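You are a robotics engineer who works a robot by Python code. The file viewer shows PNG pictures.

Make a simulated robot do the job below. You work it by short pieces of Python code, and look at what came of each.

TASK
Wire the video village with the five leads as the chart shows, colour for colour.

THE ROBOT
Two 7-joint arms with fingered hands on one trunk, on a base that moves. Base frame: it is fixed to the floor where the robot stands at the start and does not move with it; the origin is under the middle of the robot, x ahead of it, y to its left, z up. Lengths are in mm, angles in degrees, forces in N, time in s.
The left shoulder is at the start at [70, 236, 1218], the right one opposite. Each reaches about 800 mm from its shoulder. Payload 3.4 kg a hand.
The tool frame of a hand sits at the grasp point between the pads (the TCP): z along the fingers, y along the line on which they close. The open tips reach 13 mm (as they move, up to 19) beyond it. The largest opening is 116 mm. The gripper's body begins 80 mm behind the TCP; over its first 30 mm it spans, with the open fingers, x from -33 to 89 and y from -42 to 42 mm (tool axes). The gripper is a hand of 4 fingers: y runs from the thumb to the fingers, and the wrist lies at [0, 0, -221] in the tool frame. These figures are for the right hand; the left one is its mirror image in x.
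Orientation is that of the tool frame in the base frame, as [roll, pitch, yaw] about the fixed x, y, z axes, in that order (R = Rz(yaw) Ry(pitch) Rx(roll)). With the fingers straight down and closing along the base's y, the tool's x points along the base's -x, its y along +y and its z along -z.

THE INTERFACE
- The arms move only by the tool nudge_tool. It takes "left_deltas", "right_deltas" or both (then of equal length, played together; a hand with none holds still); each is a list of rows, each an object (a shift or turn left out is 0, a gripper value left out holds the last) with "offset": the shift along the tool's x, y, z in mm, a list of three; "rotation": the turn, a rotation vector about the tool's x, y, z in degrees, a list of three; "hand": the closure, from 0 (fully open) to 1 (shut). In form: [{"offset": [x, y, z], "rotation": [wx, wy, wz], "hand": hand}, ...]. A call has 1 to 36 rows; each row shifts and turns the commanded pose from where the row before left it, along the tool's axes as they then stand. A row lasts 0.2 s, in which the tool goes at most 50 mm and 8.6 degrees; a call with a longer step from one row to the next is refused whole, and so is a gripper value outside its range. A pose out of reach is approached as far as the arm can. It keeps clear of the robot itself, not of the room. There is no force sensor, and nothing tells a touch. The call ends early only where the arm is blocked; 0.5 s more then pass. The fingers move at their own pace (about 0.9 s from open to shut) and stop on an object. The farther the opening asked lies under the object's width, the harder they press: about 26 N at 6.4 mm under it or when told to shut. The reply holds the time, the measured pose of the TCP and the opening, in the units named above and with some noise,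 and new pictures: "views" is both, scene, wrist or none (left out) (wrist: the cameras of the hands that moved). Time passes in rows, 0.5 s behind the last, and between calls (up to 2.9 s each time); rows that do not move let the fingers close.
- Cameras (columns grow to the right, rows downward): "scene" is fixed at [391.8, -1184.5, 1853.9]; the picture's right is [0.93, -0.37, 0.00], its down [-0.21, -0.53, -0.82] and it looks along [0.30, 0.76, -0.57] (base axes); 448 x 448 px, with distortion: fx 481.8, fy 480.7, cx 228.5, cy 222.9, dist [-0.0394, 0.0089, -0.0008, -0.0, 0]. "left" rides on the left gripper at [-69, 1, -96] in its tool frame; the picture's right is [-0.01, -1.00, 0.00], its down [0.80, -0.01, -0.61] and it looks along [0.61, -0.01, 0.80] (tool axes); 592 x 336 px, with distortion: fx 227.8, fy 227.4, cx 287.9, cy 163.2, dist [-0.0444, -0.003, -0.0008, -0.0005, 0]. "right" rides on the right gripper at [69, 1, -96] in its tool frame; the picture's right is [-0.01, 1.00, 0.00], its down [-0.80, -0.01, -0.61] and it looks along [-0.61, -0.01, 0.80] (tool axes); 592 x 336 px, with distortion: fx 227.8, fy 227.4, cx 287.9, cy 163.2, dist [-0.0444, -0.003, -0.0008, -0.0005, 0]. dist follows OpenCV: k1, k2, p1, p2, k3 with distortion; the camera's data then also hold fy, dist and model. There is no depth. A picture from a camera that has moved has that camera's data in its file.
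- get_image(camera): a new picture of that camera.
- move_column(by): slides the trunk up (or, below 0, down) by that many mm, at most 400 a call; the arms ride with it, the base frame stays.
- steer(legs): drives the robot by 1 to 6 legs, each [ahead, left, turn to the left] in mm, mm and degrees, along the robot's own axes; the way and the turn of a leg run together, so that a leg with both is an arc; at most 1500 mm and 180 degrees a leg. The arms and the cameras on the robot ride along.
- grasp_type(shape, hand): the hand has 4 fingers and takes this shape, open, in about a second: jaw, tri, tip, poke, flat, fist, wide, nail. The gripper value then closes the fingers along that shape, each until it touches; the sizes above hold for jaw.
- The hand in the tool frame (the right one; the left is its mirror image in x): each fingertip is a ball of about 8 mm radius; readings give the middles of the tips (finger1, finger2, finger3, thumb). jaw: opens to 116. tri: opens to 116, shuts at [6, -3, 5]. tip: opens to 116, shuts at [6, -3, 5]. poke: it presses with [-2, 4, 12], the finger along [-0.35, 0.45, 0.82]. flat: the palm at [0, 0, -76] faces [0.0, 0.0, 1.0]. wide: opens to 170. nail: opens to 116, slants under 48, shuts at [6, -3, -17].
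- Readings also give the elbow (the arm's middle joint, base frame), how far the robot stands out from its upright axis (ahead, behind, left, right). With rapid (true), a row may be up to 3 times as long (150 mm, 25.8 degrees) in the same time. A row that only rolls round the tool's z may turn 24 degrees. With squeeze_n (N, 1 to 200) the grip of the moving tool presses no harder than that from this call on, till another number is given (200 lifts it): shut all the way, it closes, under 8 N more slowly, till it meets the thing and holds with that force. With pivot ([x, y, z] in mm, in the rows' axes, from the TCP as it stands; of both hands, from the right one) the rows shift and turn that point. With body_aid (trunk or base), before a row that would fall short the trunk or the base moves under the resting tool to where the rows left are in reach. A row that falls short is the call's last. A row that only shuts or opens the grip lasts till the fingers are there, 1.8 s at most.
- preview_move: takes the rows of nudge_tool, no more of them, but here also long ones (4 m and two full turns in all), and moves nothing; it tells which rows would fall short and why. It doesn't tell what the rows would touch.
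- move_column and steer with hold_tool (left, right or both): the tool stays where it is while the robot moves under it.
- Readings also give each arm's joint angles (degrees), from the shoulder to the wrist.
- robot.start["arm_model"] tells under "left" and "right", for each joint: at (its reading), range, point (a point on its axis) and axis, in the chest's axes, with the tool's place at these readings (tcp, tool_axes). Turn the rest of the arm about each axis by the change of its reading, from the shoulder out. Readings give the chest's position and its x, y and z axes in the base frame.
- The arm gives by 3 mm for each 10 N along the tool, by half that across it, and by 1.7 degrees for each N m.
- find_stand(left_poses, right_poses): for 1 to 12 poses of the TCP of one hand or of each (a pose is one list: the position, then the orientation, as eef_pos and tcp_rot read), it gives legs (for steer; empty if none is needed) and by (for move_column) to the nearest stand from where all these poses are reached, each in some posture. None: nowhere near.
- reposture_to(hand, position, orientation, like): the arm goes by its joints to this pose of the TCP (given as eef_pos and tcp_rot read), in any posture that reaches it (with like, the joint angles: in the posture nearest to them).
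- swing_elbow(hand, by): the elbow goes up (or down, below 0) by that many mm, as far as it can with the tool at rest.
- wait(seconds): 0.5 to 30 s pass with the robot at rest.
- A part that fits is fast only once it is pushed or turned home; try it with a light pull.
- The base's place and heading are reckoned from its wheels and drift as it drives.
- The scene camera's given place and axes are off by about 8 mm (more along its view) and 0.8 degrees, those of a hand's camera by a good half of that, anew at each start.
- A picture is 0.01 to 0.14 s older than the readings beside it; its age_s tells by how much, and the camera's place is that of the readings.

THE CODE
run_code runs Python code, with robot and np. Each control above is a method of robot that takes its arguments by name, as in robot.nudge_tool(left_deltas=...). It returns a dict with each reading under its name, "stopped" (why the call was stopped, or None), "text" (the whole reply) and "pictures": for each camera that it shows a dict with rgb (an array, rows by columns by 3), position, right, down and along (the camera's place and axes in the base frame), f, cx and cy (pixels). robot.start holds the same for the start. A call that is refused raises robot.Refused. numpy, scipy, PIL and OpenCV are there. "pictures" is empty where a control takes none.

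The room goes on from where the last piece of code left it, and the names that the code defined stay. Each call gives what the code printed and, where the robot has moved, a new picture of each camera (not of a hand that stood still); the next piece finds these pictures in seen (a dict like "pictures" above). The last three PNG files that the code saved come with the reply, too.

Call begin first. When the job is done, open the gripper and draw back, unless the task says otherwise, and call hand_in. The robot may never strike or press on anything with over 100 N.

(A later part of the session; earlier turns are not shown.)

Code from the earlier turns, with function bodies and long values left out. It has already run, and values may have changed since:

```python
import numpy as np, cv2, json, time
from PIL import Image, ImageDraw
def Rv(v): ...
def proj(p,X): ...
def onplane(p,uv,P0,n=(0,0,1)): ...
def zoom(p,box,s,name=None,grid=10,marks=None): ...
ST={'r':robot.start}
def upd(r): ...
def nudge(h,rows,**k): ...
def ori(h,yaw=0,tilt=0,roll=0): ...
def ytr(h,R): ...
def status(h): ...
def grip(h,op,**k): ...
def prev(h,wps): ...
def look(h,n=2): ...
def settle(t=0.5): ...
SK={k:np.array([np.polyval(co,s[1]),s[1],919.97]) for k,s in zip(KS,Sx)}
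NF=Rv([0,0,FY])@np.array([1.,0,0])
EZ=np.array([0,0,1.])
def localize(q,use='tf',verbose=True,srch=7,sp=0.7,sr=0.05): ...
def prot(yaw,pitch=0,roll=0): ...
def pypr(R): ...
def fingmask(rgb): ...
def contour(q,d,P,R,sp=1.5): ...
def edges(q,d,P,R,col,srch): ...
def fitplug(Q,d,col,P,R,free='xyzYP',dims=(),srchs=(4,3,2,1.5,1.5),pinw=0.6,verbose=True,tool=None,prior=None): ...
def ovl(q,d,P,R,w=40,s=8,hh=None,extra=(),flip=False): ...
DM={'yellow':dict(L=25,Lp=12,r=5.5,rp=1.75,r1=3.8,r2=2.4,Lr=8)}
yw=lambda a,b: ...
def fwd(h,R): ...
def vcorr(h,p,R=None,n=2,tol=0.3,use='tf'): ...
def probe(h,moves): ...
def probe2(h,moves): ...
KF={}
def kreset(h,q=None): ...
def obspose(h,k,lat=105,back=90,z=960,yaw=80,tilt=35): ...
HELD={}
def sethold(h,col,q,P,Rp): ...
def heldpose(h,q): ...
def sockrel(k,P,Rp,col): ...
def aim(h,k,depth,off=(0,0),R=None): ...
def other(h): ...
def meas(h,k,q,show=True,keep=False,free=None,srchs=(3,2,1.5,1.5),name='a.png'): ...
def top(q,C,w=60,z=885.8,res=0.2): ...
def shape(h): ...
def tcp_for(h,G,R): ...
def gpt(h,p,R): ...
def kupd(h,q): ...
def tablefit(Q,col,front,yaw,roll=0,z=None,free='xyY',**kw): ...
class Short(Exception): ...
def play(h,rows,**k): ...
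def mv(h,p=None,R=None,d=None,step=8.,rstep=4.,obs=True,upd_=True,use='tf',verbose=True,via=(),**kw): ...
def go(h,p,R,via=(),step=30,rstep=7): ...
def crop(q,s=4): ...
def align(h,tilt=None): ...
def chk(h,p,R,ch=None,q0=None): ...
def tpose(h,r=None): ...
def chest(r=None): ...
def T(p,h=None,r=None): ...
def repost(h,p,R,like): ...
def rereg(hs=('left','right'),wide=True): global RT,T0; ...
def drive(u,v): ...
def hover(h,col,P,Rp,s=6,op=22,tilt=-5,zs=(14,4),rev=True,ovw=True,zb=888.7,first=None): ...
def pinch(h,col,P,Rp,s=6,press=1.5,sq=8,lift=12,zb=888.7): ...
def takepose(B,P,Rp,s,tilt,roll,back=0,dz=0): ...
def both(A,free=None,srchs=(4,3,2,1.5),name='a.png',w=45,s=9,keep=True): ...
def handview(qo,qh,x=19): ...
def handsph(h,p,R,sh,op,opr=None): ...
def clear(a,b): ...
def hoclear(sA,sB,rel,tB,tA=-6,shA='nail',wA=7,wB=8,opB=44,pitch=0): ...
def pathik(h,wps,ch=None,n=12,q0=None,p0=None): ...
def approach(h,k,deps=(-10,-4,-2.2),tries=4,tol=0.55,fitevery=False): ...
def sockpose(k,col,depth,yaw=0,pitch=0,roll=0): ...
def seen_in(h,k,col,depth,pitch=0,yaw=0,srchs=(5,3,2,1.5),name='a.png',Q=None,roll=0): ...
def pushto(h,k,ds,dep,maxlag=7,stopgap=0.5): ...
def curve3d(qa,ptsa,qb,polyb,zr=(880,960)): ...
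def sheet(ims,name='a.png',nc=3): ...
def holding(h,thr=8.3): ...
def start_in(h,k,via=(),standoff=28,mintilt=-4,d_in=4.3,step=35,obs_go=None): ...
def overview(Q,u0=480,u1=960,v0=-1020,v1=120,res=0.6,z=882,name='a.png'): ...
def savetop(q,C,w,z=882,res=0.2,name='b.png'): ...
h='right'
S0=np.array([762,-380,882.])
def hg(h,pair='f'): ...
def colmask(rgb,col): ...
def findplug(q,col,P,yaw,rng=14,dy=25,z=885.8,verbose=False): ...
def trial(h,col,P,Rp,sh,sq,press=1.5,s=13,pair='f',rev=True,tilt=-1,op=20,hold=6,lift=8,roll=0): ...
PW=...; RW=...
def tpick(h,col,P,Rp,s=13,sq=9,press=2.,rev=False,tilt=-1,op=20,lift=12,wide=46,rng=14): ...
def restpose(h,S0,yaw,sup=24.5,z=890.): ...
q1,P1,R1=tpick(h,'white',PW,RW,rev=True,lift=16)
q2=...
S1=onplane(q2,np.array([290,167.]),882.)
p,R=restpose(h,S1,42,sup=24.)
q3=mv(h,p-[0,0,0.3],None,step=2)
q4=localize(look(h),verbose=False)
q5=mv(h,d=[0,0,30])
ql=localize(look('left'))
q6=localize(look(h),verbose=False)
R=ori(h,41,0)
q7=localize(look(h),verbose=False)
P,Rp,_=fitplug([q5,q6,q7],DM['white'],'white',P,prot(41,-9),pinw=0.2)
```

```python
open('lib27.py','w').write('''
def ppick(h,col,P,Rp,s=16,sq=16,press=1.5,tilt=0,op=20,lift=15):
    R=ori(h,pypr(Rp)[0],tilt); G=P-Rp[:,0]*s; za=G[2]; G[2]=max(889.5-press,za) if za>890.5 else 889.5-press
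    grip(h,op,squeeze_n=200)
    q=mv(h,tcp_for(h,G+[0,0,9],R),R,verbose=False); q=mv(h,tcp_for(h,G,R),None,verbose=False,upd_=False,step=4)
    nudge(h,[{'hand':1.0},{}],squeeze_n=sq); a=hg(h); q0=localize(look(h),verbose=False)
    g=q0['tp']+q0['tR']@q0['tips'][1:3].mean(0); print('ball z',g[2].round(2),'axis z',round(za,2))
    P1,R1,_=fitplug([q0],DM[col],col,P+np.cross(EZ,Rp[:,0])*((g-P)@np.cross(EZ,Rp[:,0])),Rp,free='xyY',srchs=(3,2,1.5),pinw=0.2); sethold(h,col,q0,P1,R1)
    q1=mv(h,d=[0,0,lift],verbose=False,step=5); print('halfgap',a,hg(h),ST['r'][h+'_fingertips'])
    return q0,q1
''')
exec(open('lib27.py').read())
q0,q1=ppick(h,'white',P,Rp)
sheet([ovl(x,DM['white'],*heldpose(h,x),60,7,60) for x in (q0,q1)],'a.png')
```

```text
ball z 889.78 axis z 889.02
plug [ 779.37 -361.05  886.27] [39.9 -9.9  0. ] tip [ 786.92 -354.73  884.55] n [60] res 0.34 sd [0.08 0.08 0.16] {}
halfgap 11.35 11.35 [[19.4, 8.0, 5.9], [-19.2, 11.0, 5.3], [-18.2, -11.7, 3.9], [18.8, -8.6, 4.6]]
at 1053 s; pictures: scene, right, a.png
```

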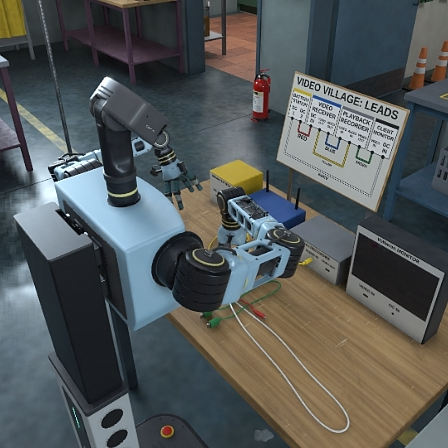

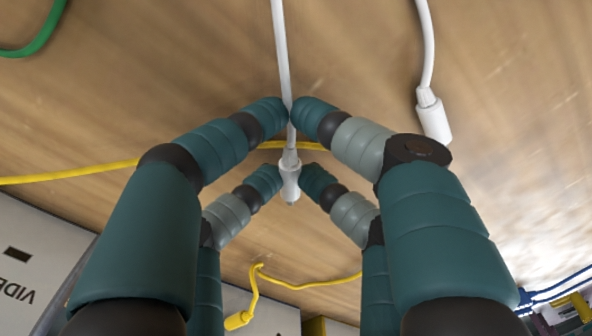

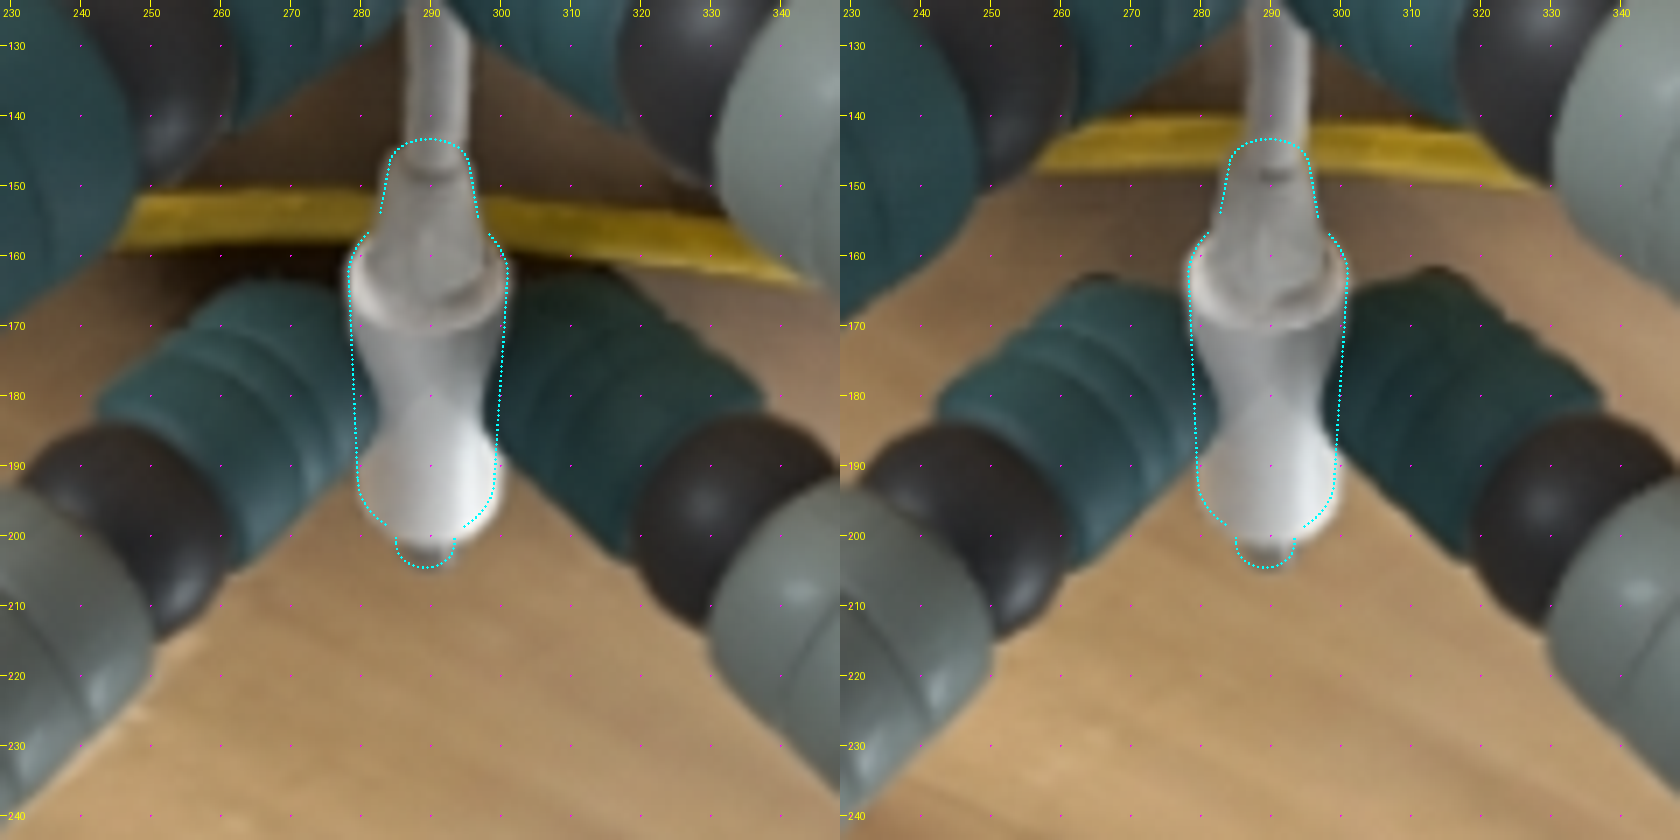

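```python
qs=look('scene')
for px in ((392,447),(447,392),(447,447),(420,418)):
    print(px,[onplane(qs,np.array(px,float),float(z)).round(0) for z in (0,750,900)])
print(ST['r']['text'][-700:])
c,A=chest()
def W(G,y,t): R=ori('right',y,t); return (tcp_for('right',G,R),R)
wp=[W([720,-480,990],45,10),W([670,-600,1090],50,20),W([660,-780,1100],0,20),W([690,-930,1090],-30,20),W([780,-920,1000],0,15),W([870,-841,925],0,10)]
for cu,cv,cz in ((250,-600,1255),(250,-600,1330),(250,-680,1330)):
    print(cu,cv,cz,pathik('right',wp[:5],ch=(np.array([cu,cv,cz]),A)))
Image.fromarray(np.array(zoom(qs,(200,248,448,448),5))).save('a.png')
```

```text
(392, 447) [array([1200., -841.,    0.]), array([  724., -1006.,   750.]), array([  628., -1039.,   900.])]
(447, 392) [array([1611., -839.,    0.]), array([  968., -1005.,   750.]), array([  840., -1038.,   900.])]
(447, 447) [array([1373., -984.,    0.]), array([  827., -1091.,   750.]), array([  718., -1112.,   900.])]
(420, 418) [array([1403., -837.,    0.]), array([  844., -1004.,   750.]), array([  733., -1037.,   900.])]
 100.0, 89.0, -84.0, -144.3]
left_elbow: [426.7, 139.4, 1152.9]
right_eef_pos: [836.3, -143.8, 906.7]
right_tcp_rot: [-179.7, 0.0, -122.2]
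right_opening: 0.0
right_shape: jaw
right_fingertips: [[19.4, 8.0, 5.9], [-19.2, 11.0, 5.3], [-18.2, -11.7, 3.9], [18.8, -8.6, 4.6]]
right_joint angles: [70.1, -3.7, -89.6, 72.8, 70.2, -85.8, -54.0]
right_elbow: [825.8, -446.6, 1159.0]
right joints allow a turn about the tool's z of: [240.0, -120.0]
trunk travel left (down, up): [-760.0, 180.0]
robot x, y, heading: [459.6, -362.5, 16.9]
stands out: [536.0, 263.0, 557.0, 290.0]
chest position: [463.3, -357.7, 1251.7]
chest axes: [[0.9577, 0.2879, -0.0025], [-0.2879, 0.9577, -0.0019], [0.0018, 0.0026, 1.0]]
250 -600 1255 {'q': array([ 81.,  67., -86., 105.,  76., -74., -52.]), 'marg': np.float64(3.0), 'err': np.float64(602.3), 'dq': np.float64(119.0), 'j6min': np.float64(24.0), 'j4min': np.float64(28.0)}
250 -600 1330 {'q': array([ 68.,  65., -83., 100.,  69., -66., -51.]), 'marg': np.float64(3.0), 'err': np.float64(96.0), 'dq': np.float64(72.0), 'j6min': np.float64(31.0), 'j4min': np.float64(54.0)}
250 -680 1330 {'q': array([ 73.,  55., -90., 103.,  65., -69., -38.]), 'marg': np.float64(3.0), 'err': np.float64(343.4), 'dq': np.float64(197.0), 'j6min': np.float64(30.0), 'j4min': np.float64(22.0)}
at 1053 s; pictures: a.png
```

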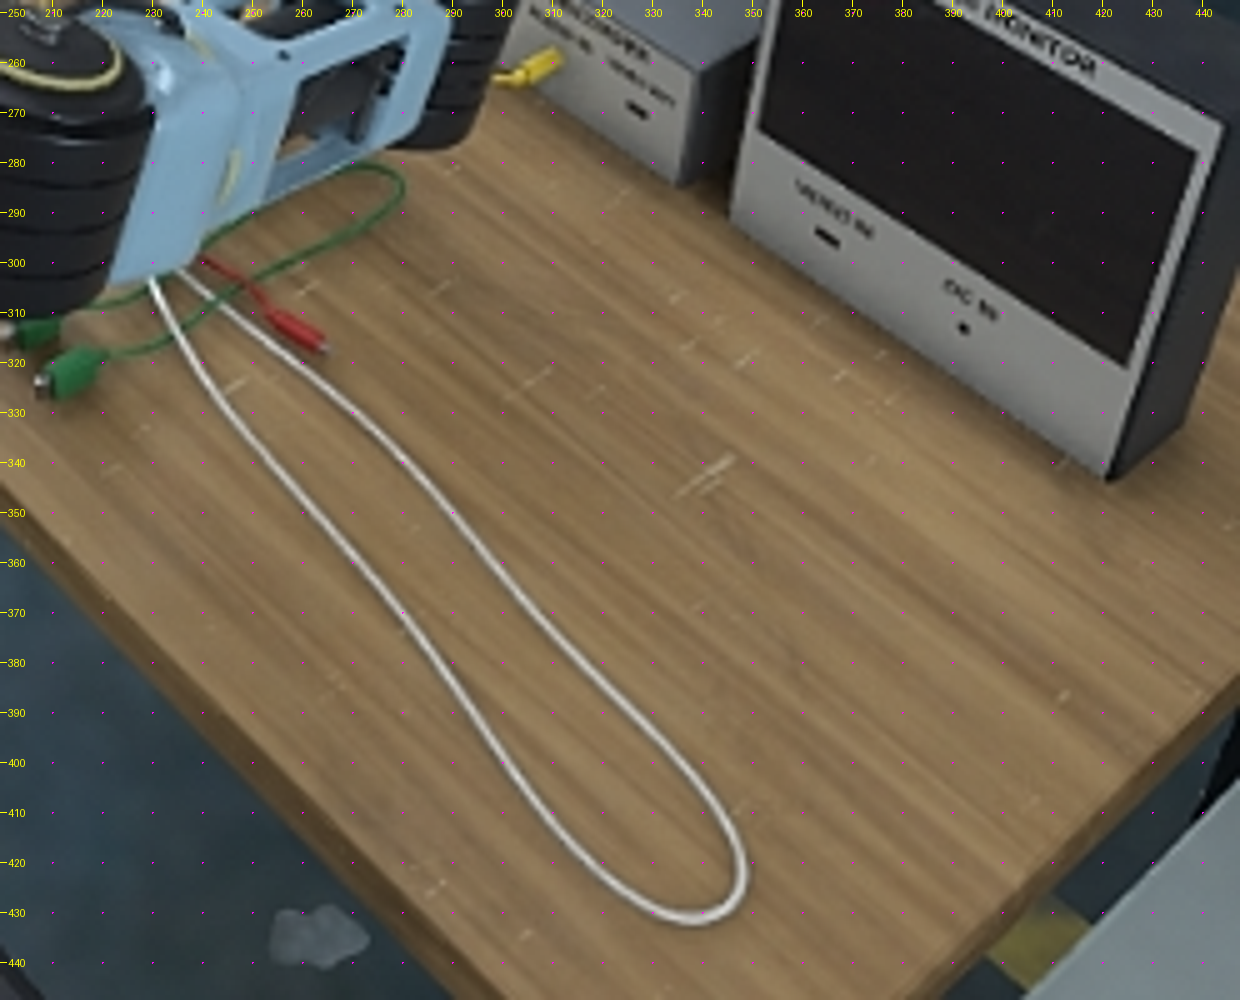

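```python
q=mv(h,*W([745,-430,985],45,10),step=15); print(hg(h))
drive(258,-600); print(hg(h)); status(h)
upd(robot.move_column(by=100)); settle(); kreset(h); kreset('left'); status(h); print(hg(h))
wp=[W([660,-650,1110],40,15),W([660,-780,1110],10,15),W([690,-930,1100],-10,15),W([780,-920,1000],0,12),W([850,-841,935],0,10)]
prev(h,wp); print(pathik(h,wp))
```

```text
right at [ 730.56 -442.9   985.49] [44.8  9.9 -0.2] err [-0.68  0.86 -0.45] [57, 13] open 0.0
11.35
 reg left [-1.23  3.19 -0.46 -0.12 -0.08  0.07] [94, 2] 0.07
 reg right [-0.22  2.77  0.04 -0.16 -0.01  0.1 ] [101, 5] 0.05
 reg left [-0.19  0.34 -0.48 -0.13 -0.08 -0.02] [94, 2] 0.07
 reg right [ 0.12 -0.07  0.01 -0.14 -0.02  0.03] [100, 5] 0.06
chest [ 256.5 -599.  1253.7] yaw -0.58
11.35
right p [ 653.7 -562.5  985.4] ytr [44.7  9.9 -0.1] open 0.0 q [74.3, 16.9, -84.0, 106.4, 69.0, -88.2, -47.5] elb [ 586. -893. 1183.] chest [ 257. -599. 1254.] t 1058.0
right p [ 653.4 -562.6 1085.3] ytr [44.7  9.9 -0.1] open 0.0 q [74.1, 16.9, -83.7, 106.5, 68.8, -88.5, -47.6] elb [ 584. -894. 1282.] chest [ 258. -599. 1352.] t 1060.4
11.35
every row is in reach
right fingertips at the last pose, as now bent (base frame): [[1026.0, -558.0, 928.0], [1060.0, -544.0, 935.0], [1067.0, -565.0, 936.0], [1030.0, -573.0, 928.0]]
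{'q': array([ 61.,  36., -79.,  69.,  64., -67., -56.]), 'marg': np.float64(7.0), 'err': np.float64(0.0), 'dq': np.float64(3.0), 'j6min': np.float64(67.0), 'j4min': np.float64(69.0)}
at 1060 s; pictures: scene, right, left
```

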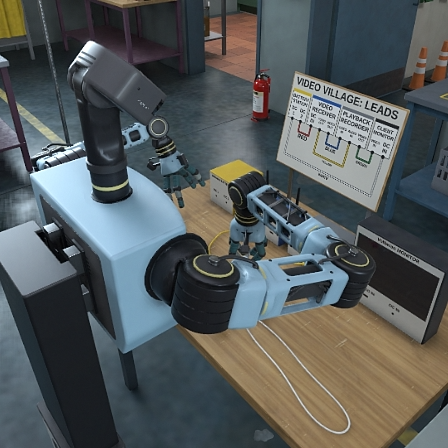

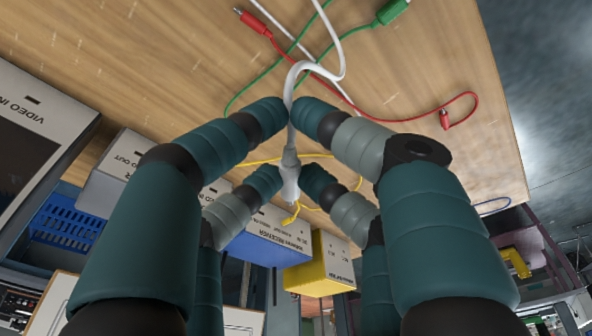

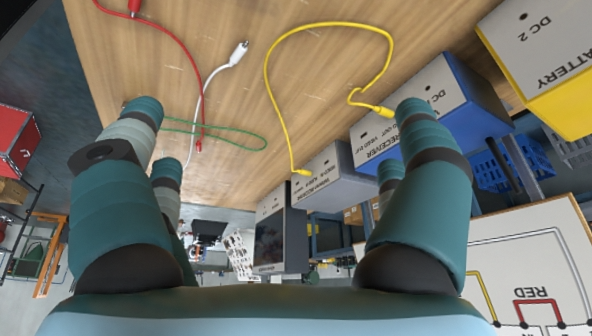

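```python
wp=[W([675,-640,1115],10,12),W([690,-790,1120],-40,12),W([700,-950,1100],-65,12)]
prev(h,wp)
mv(h,*wp[-1],via=wp[:-1],step=18,rstep=5,obs=False); print(hg(h)); status(h)
```

```text
every row is in reach
right fingertips at the last pose, as now bent (base frame): [[932.0, -670.0, 1092.0], [960.0, -695.0, 1099.0], [943.0, -710.0, 1100.0], [921.0, -680.0, 1092.0]]
11.35
right p [ 693.7 -930.2 1100.8] ytr [-64.7  12.2  -0.1] open 0.0 q [65.9, 68.9, -69.4, 116.3, 69.9, -95.9, 19.0] elb [  442. -1085.  1313.] chest [ 257. -600. 1355.] t 1066.9
at 1067 s; pictures: scene, right
```

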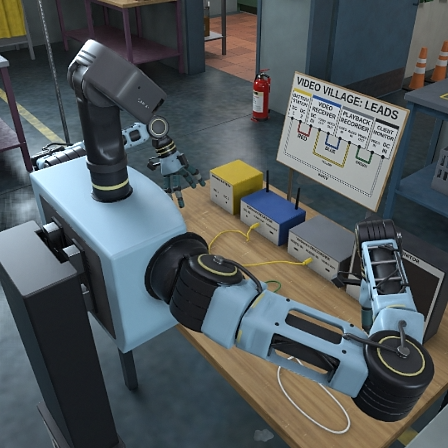

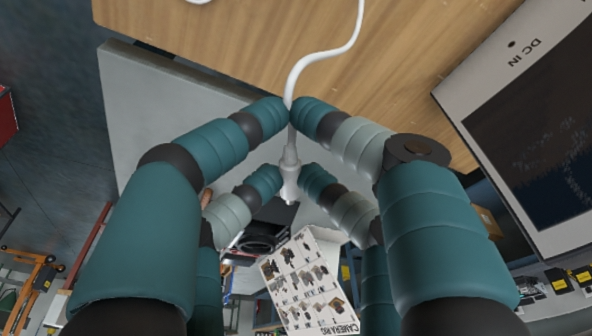

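```python
mv(h,*W([720,-950,1070],-25,12),step=15,obs=False)
upd(robot.move_column(by=-100)); settle(); kreset(h); kreset('left')
go('left',[700,-380,1010],ori('left',-45,15))
drive(335,-650); print(hg(h)); status(h); status('left')
k='mondc'
R=align(h); print(ytr(h,R))
q=mv(h,aim(h,k,-45,R=R)+[0,0,10],R,step=15); print(hg(h))
po,Ro=obspose('left',k,lat=135,z=965); print(po,ytr('left',Ro)); prev('left',[(po+[-20,60,50],Ro),(po,Ro)])
```

```text
left p [ 701.4 -379.2 1007.8] ytr [-45.1  14.9   0.2] open 116.0 q [29.7, 52.7, -26.2, 121.5, 65.5, -98.2, -90.2] elb [ 444. -157. 1112.] chest [ 257. -601. 1254.] t 1074.2
 reg left [-1.7   0.58 -0.57 -0.03  0.01  0.05] [79, 27] 0.07
 reg right [-0.23  1.01  0.02 -0.01  0.1   0.05] [40, 2] 0.09
 reg left [-0.37 -0.25 -0.5  -0.02  0.03  0.01] [78, 26] 0.07
 reg right [ 0.55  0.19  0.03  0.01  0.11 -0.01] [40, 2] 0.1
chest [ 334.3 -649.6 1253.9] yaw -0.54
11.35
right p [ 778.2 -993.8  970. ] ytr [-25.4  11.8   0.2] open 0.0 q [62.9, 75.9, -72.5, 116.6, 69.4, -79.8, -23.6] elb [  489. -1146.  1220.] chest [ 334. -650. 1254.] t 1078.1
left p [ 778.7 -426.1 1007.8] ytr [-45.1  14.9   0.2] open 116.0 q [29.8, 52.6, -26.3, 121.4, 65.5, -98.2, -90.2] elb [ 520. -205. 1115.] chest [ 334. -650. 1254.] t 1078.1
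[-0.38  9.79  0.22]
right at [ 836.35 -839.47  930.59] [-0.5  9.9 -0. ] err [-1.06  0.09 -1.65] [66, 7] open 0.0
11.35
[ 839.35 -704.06  965.  ] [-81.08  35.     0.  ]
every row is in reach
left fingertips at the last pose, as now bent (base frame): [[950.0, -444.0, 950.0], [963.0, -472.0, 972.0], [1082.0, -413.0, 973.0], [1068.0, -386.0, 950.0]]
at 1081 s; pictures: scene, right, left
```

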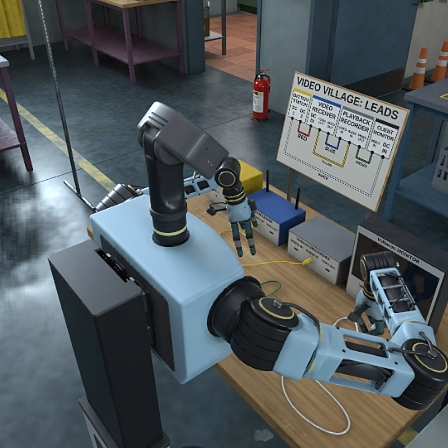

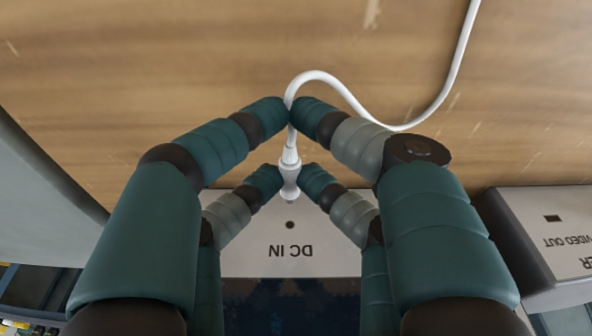

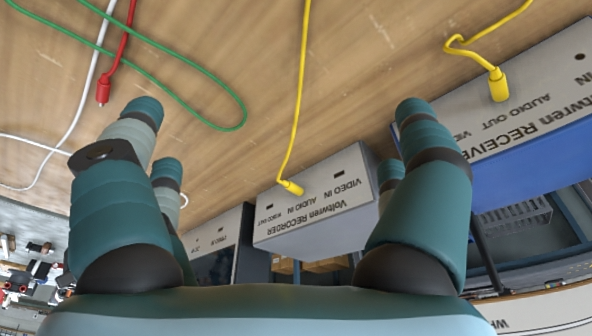

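```python
p1,R1=obspose('left','reca',lat=110,z=965)
go('left',p1,R1); qy=localize(look('left'))
seen_in('left','reca','yellow',13.8,0,srchs=(3,2,1.5),Q=[qy],name='b.png')
go('left',po,Ro)
q=mv(h,aim(h,k,-15))
q2,P,Rp=meas(h,k,q,keep=True,srchs=(4,3,2,1.5))
```

```text
left p [ 844.8 -433.7  962.7] ytr [-80.9  35.    0.2] open 116.0 q [31.2, 45.1, -25.2, 91.3, 82.3, -85.0, -149.4] elb [ 537. -230. 1094.] chest [ 334. -649. 1255.] t 1082.8
loc left [ 0.28 -0.67 -0.35 -0.04 -0.04 -0.04] [37, 10] 0.11 tcp [ 844.91 -434.01  962.23] [-81.    35.08   0.21]
 in socket: depth 13.23 gap -0.91 ypr [26.4 10.7  0. ] [[37, 10]]
  pads: s 27.49 axis rel. pads (y,z) [-43.74 109.93]
left p [ 839.5 -706.1  965.1] ytr [-81.   34.9   0.2] open 116.0 q [43.9, 13.4, -47.1, 87.4, 59.3, -78.5, -121.7] elb [ 612. -374. 1074.] chest [ 334. -649. 1253.] t 1085.4
right at [ 867.51 -837.8   923.06] [-0.5  9.8  0.1] err [0.11 2.23 0.88] [42, 5] open 0.0
 tip(depth,left,up) rigid [-14.93   2.24   0.85] [-0.1  0.   0.4]  fit [-14.55   2.34   1.14] [0.2 2.8 0.4] obs [61, 7]
at 1088 s; pictures: scene, right, left, b.png, a.png
```

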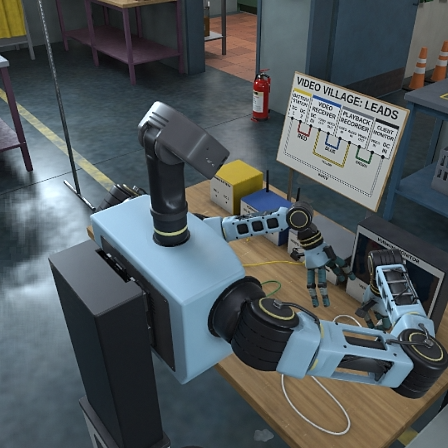

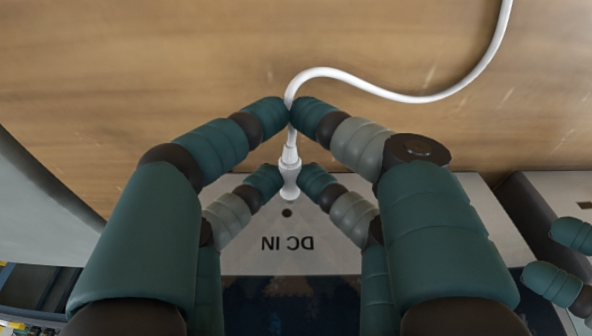

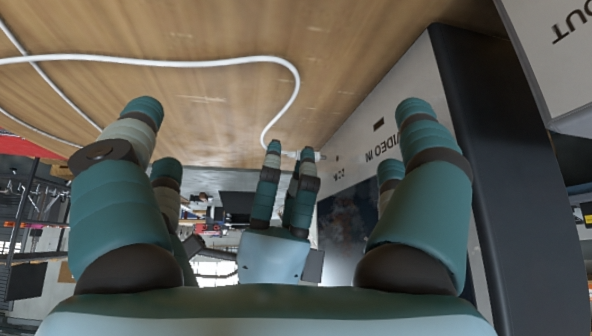

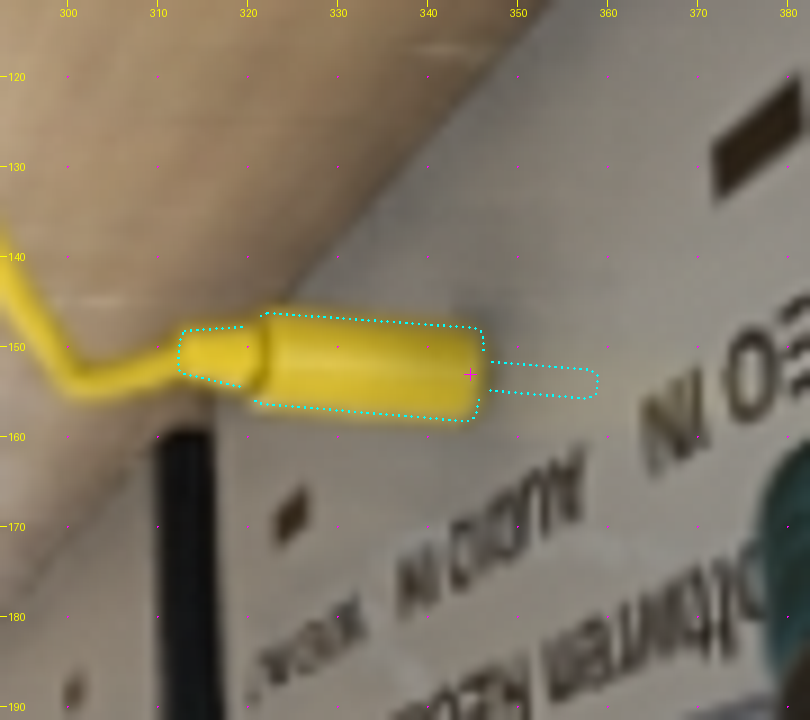

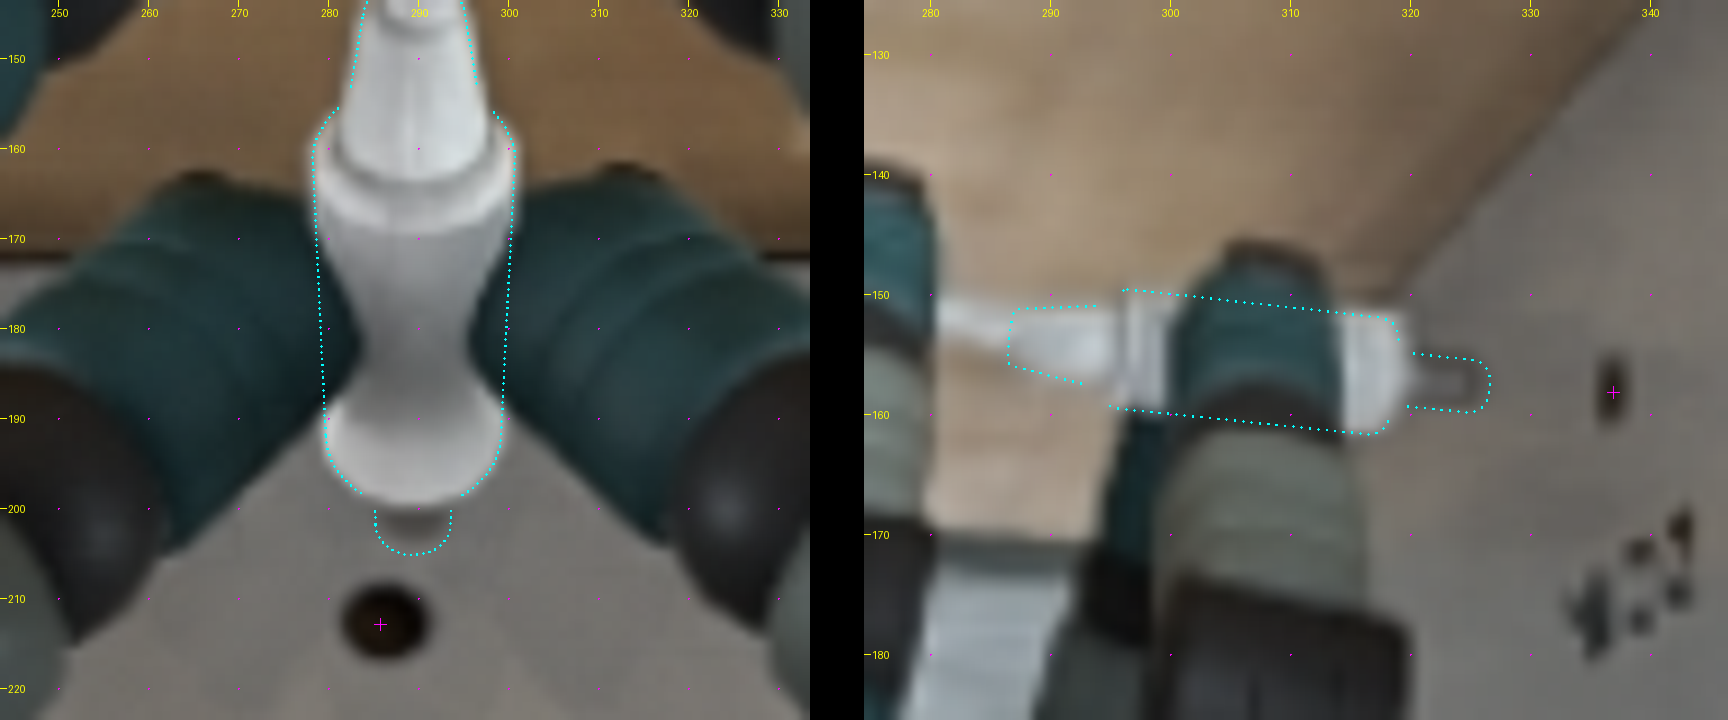

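```python
def sockfix(q,k,uv):
    S=onplane(q,np.array(uv,float),SK[k],NF); print('socket shift',(S-SK[k]).round(2)); SK[k]=S
def holecen(q,k,w=9,hh=7):
    c=proj(q,SK[k]); x0,y0=int(round(c[0])),int(round(c[1])); g=q['rgb'][y0-hh:y0+hh+1,x0-w:x0+w+1].astype(float).mean(2)
    bg=np.median(np.r_[g[-1],g[:,0],g[:,-1]]); m=np.clip((bg*0.8-g)/(bg*0.4),0,1); yy,xx=np.mgrid[-hh:hh+1,-w:w+1]
    return np.array([x0+(m*xx).sum()/m.sum(),y0+(m*yy).sum()/m.sum()])
print(holecen(q,k),proj(q,SK[k])); sockfix(q,k,holecen(q,k))
q=approach(h,k,deps=(-7,-2.2),tries=3,tol=0.7)
q2,P,Rp=meas(h,k,q,keep=True,name='b.png')
q=mv(h,aim(h,k,3),step=2.,upd_=True); q2,P,Rp=meas(h,k,q); print(hg(h))
```

```text
[286.42 212.59] [285.82 212.94]
socket shift [ 0.01  0.41 -0.27]
  tip [-7.31 -0.61  0.43] open 0.0
  tip [-2.12 -1.09 -0.05] open 0.0
  tip [-1.64 -0.77  0.08]
  tip [-2.7   0.72  0.41]
  tip [-1.73  0.22  0.53]
 tip(depth,left,up) rigid [-1.73  0.22  0.53] [0.2 2.9 0.4]  fit [-1.39  0.18  0.34] [0.1 2.8 0.4] obs [57, 9]
right at [ 884.32 -839.7   921.74] [-0.5  9.8  0.1] err [-0.36  0.3  -0.03] [35, 2] open 0.0
 tip(depth,left,up) rigid [ 2.63  0.3  -0.09] [0.1 2.7 0.4]  fit [ 2.05 -0.05  0.93] [-0.5  4.6  0.4] obs [59, 6]
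10.35
at 1091 s; pictures: scene, right, b.png, a.png
```

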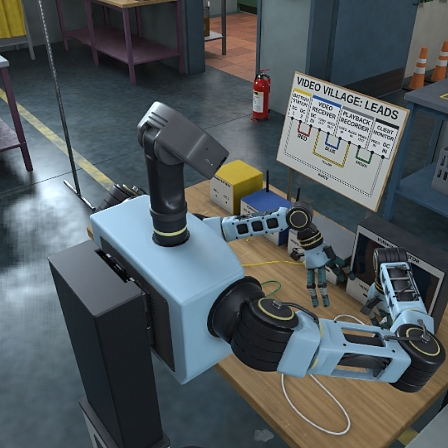

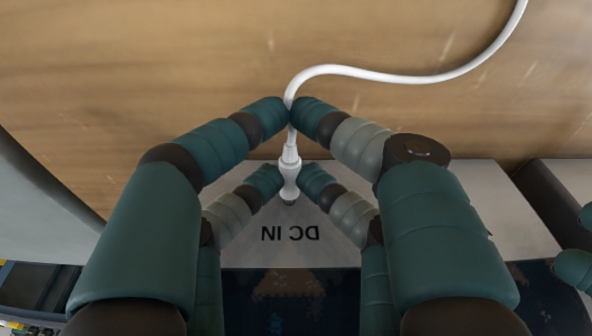

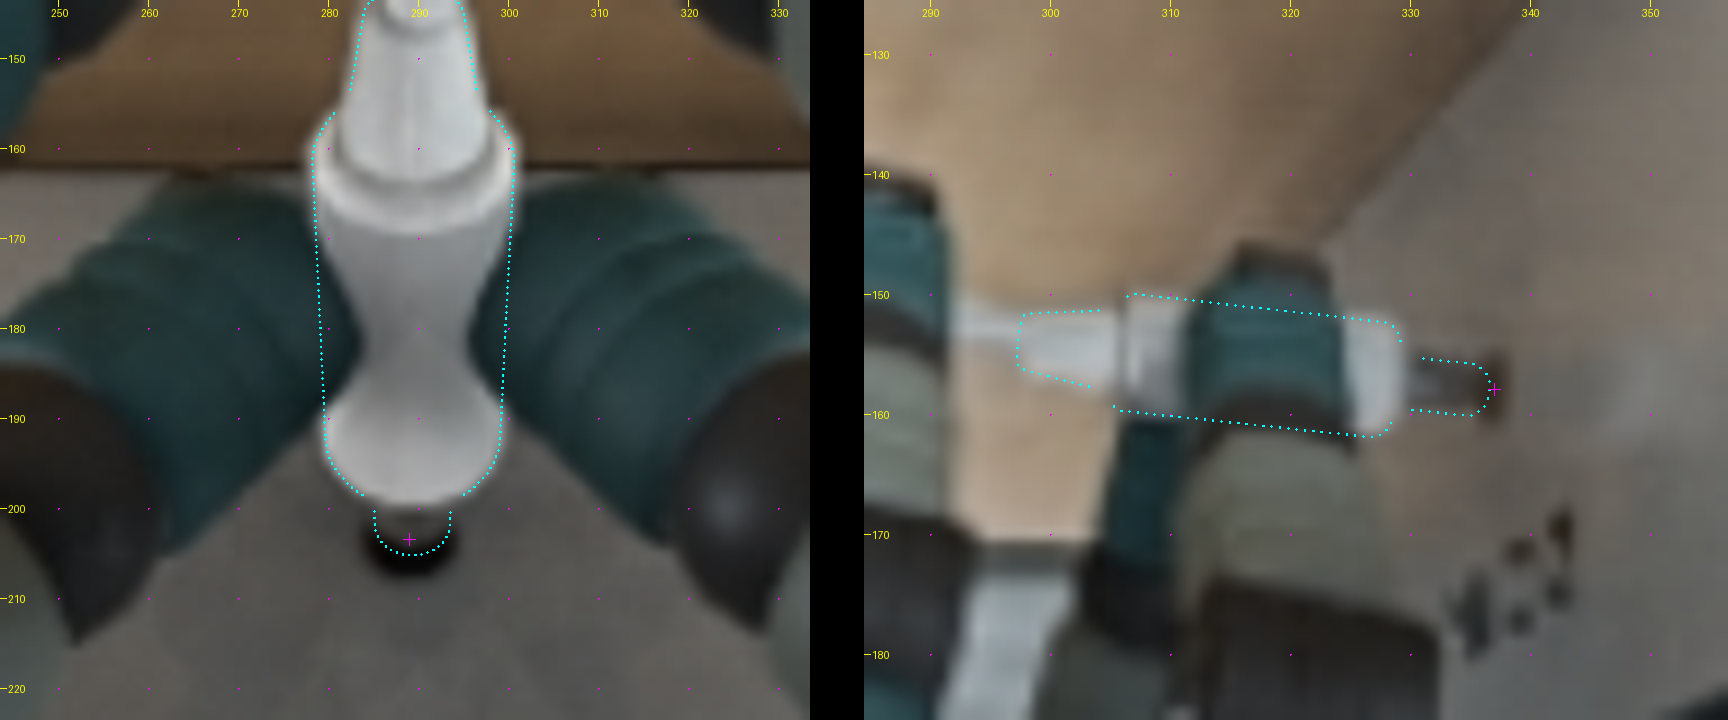

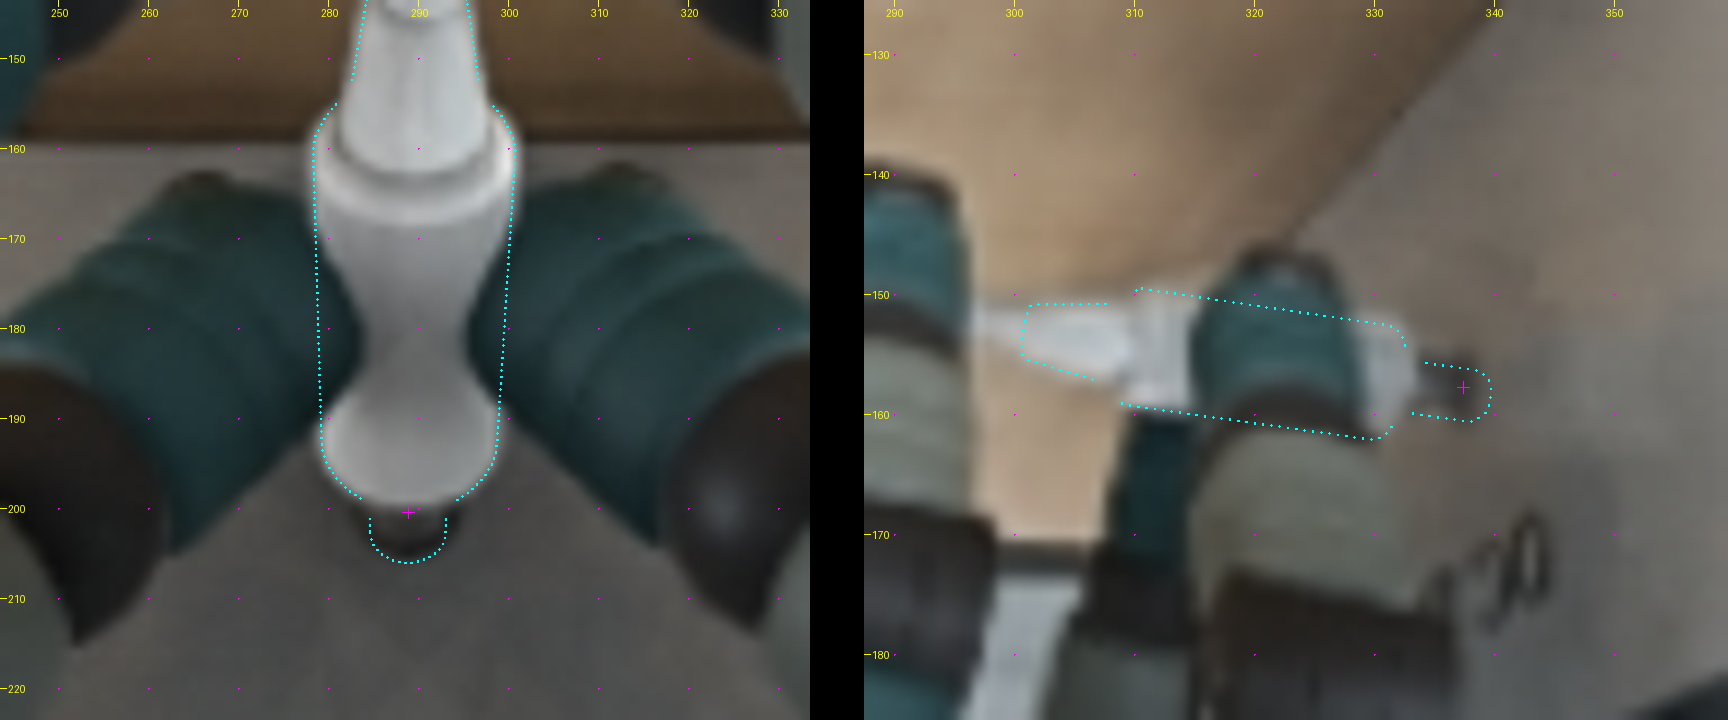

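```python
nudge(h,[{'hand':1.0},{}],squeeze_n=200); print(ST['r'][h+'_fingertips'])
def pushto(h,k,ds,dep=0,maxlag=7,stopgap=0.5,off=(0,0)):
    col=HELD[h]['col']
    for d in ds:
        q=mv(h,aim(h,k,d,off),step=1.5,upd_=False)
        g=min(DM[col]['Lp'],sockrel(k,*heldpose(h,q),col)[0][0]-0.5)
        P,Rp,Q=seen_in(h,k,col,g,0,Q=[q,localize(look(other(h)),verbose=False)],srchs=(3,2,1.5)); dep=sockrel(k,P,Rp,col)[0][0]
        if d-dep>maxlag or DM[col]['Lp']-dep<stopgap: break
    print(ST['r'][h+'_fingertips']); return P,Rp,Q
P,Rp,Q=pushto(h,k,[5.5,8],off=(0,0.9))
Image.fromarray(np.array(zoom(Q[1],(230,120,400,300),6))).save('b.png')
```

```text
[[18.9, 7.0, 5.8], [-19.2, 9.5, 4.7], [-19.5, -10.5, 3.4], [19.0, -7.1, 4.3]]
right at [ 886.62 -840.06  923.44] [-0.4  9.8  0.1] err [-0.57 -0.02  0.71] [39, 5] open 0.0
 in socket: depth 4.29 gap 5.71 ypr [0.8 0.5 0. ] [[39, 5], [55, 7]]
  pads: s 14.99 axis rel. pads (y,z) [0.15 2.7 ]
right at [ 887.28 -840.24  923.46] [-0.4  9.7  0. ] err [-2.41 -0.15  0.73] [42, 3] open 0.0
 in socket: depth 4.78 gap 5.21 ypr [ 1.2  0.2 -0. ] [[42, 3], [55, 6]]
  pads: s 14.84 axis rel. pads (y,z) [0.17 2.58]
[[18.4, 6.1, 5.4], [-19.2, 9.5, 4.7], [-19.5, -10.5, 3.4], [19.0, -7.1, 4.3]]
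at 1094 s; pictures: scene, right, a.png, b.png
```

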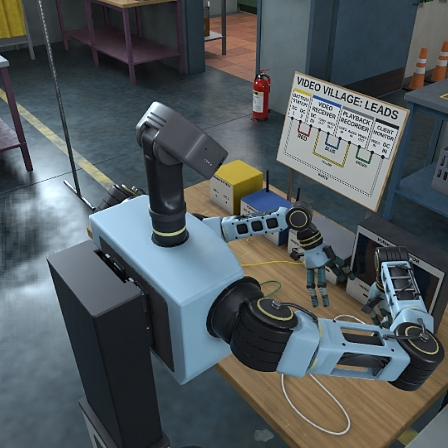

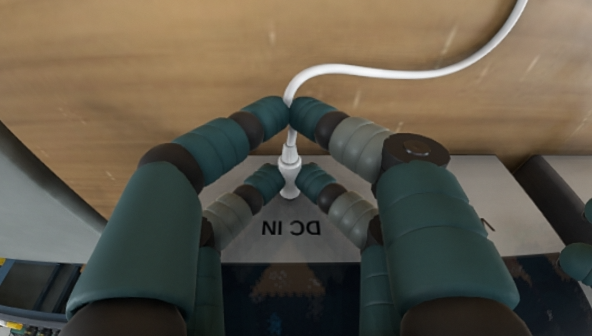

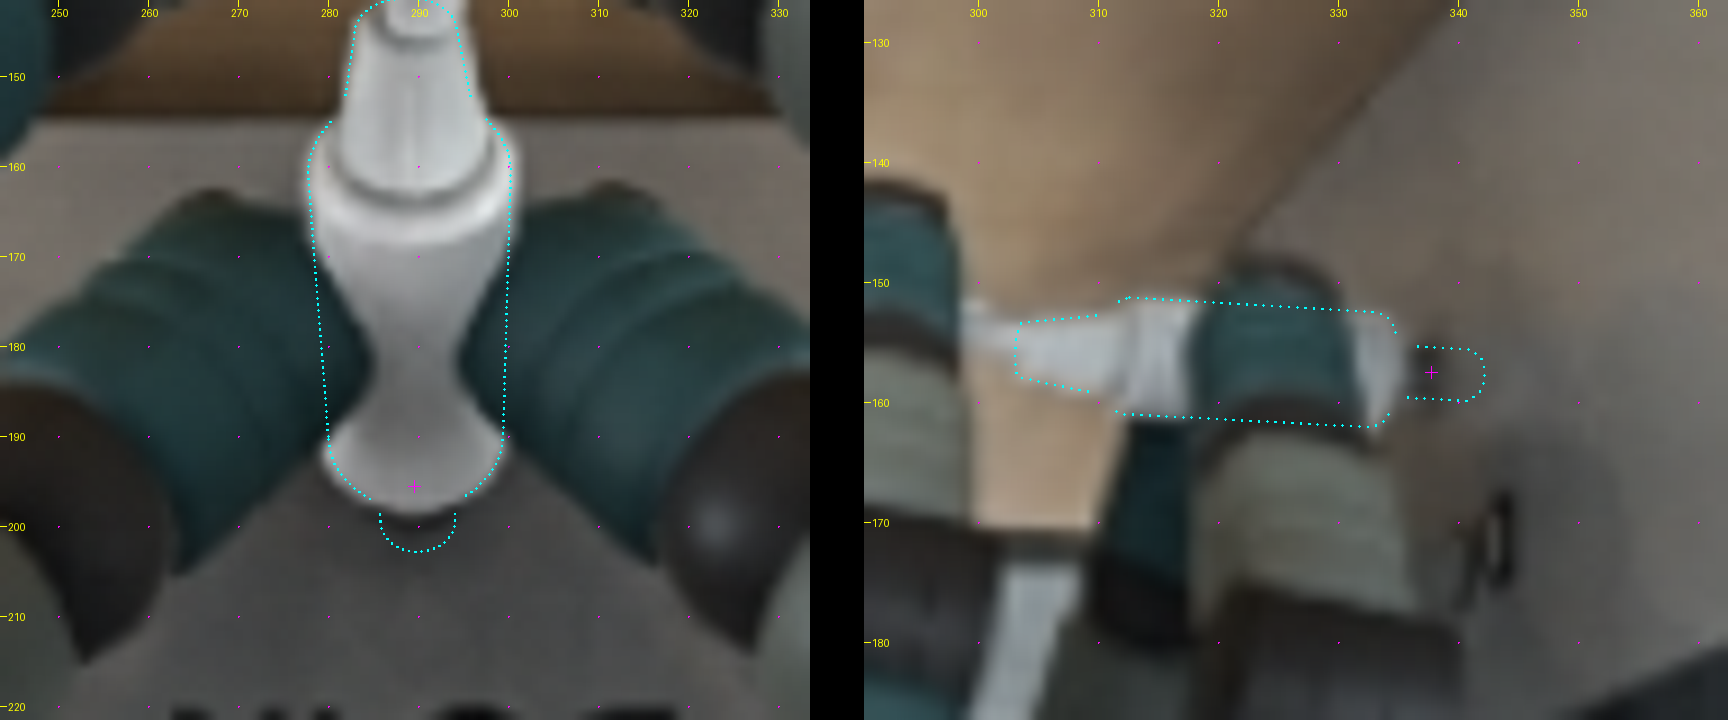

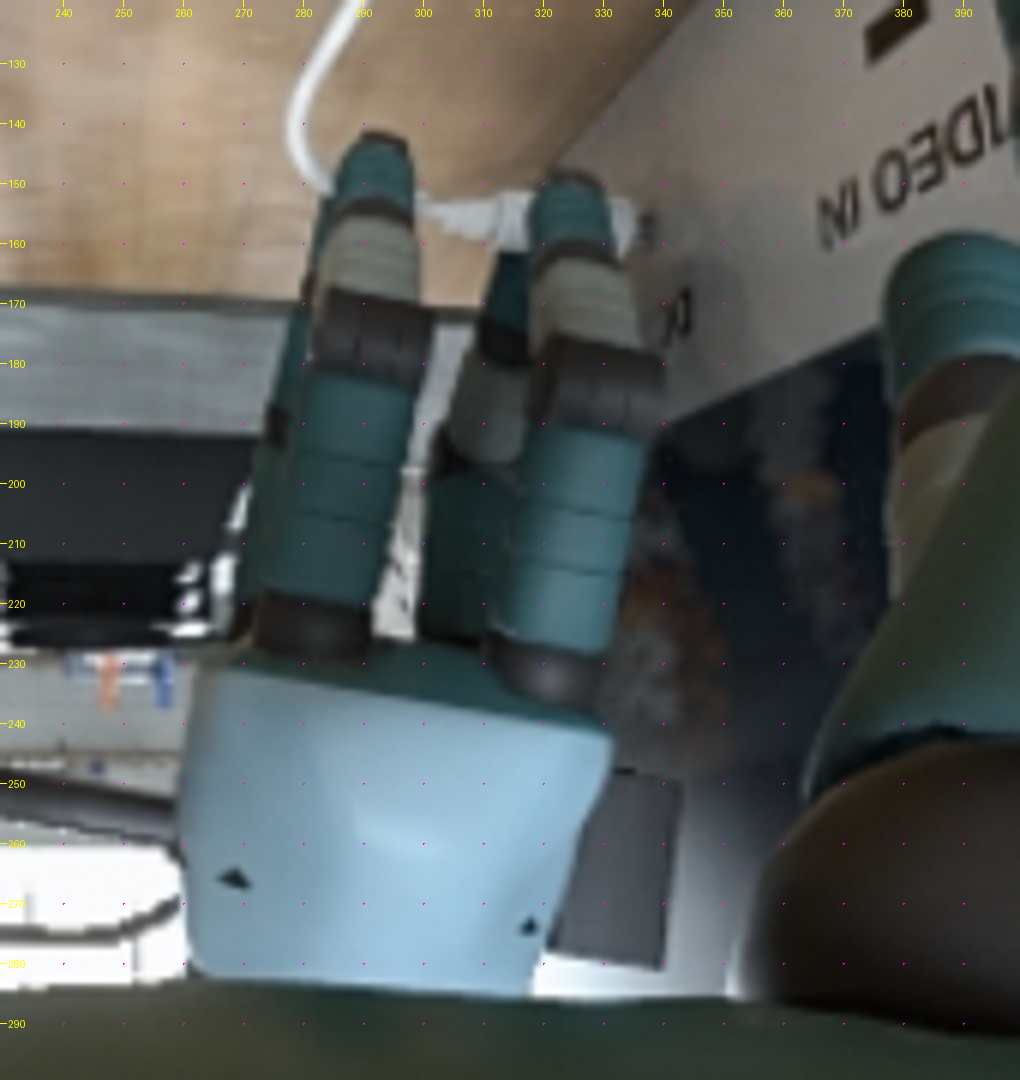

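```python
q=mv(h,aim(h,k,6,(0,0.3)),step=1.5,upd_=False)
nudge(h,[{'hand':1-16/116},{}])
P,Rp,Q=seen_in(h,k,'white',4.8,2,srchs=(4,3,2,1.5))
```

```text
right at [ 887.3  -840.36  922.6 ] [-0.4  9.8  0.1] err [-0.39 -0.3   0.47] [41, 5] open 0.0
 in socket: depth 5.02 gap 4.96 ypr [ 1.4  3.  -0. ] [[33, 4], [61, 8]]
  pads: s 13.9 axis rel. pads (y,z) [0.64 1.93]
at 1096 s; pictures: scene, right, a.png
```

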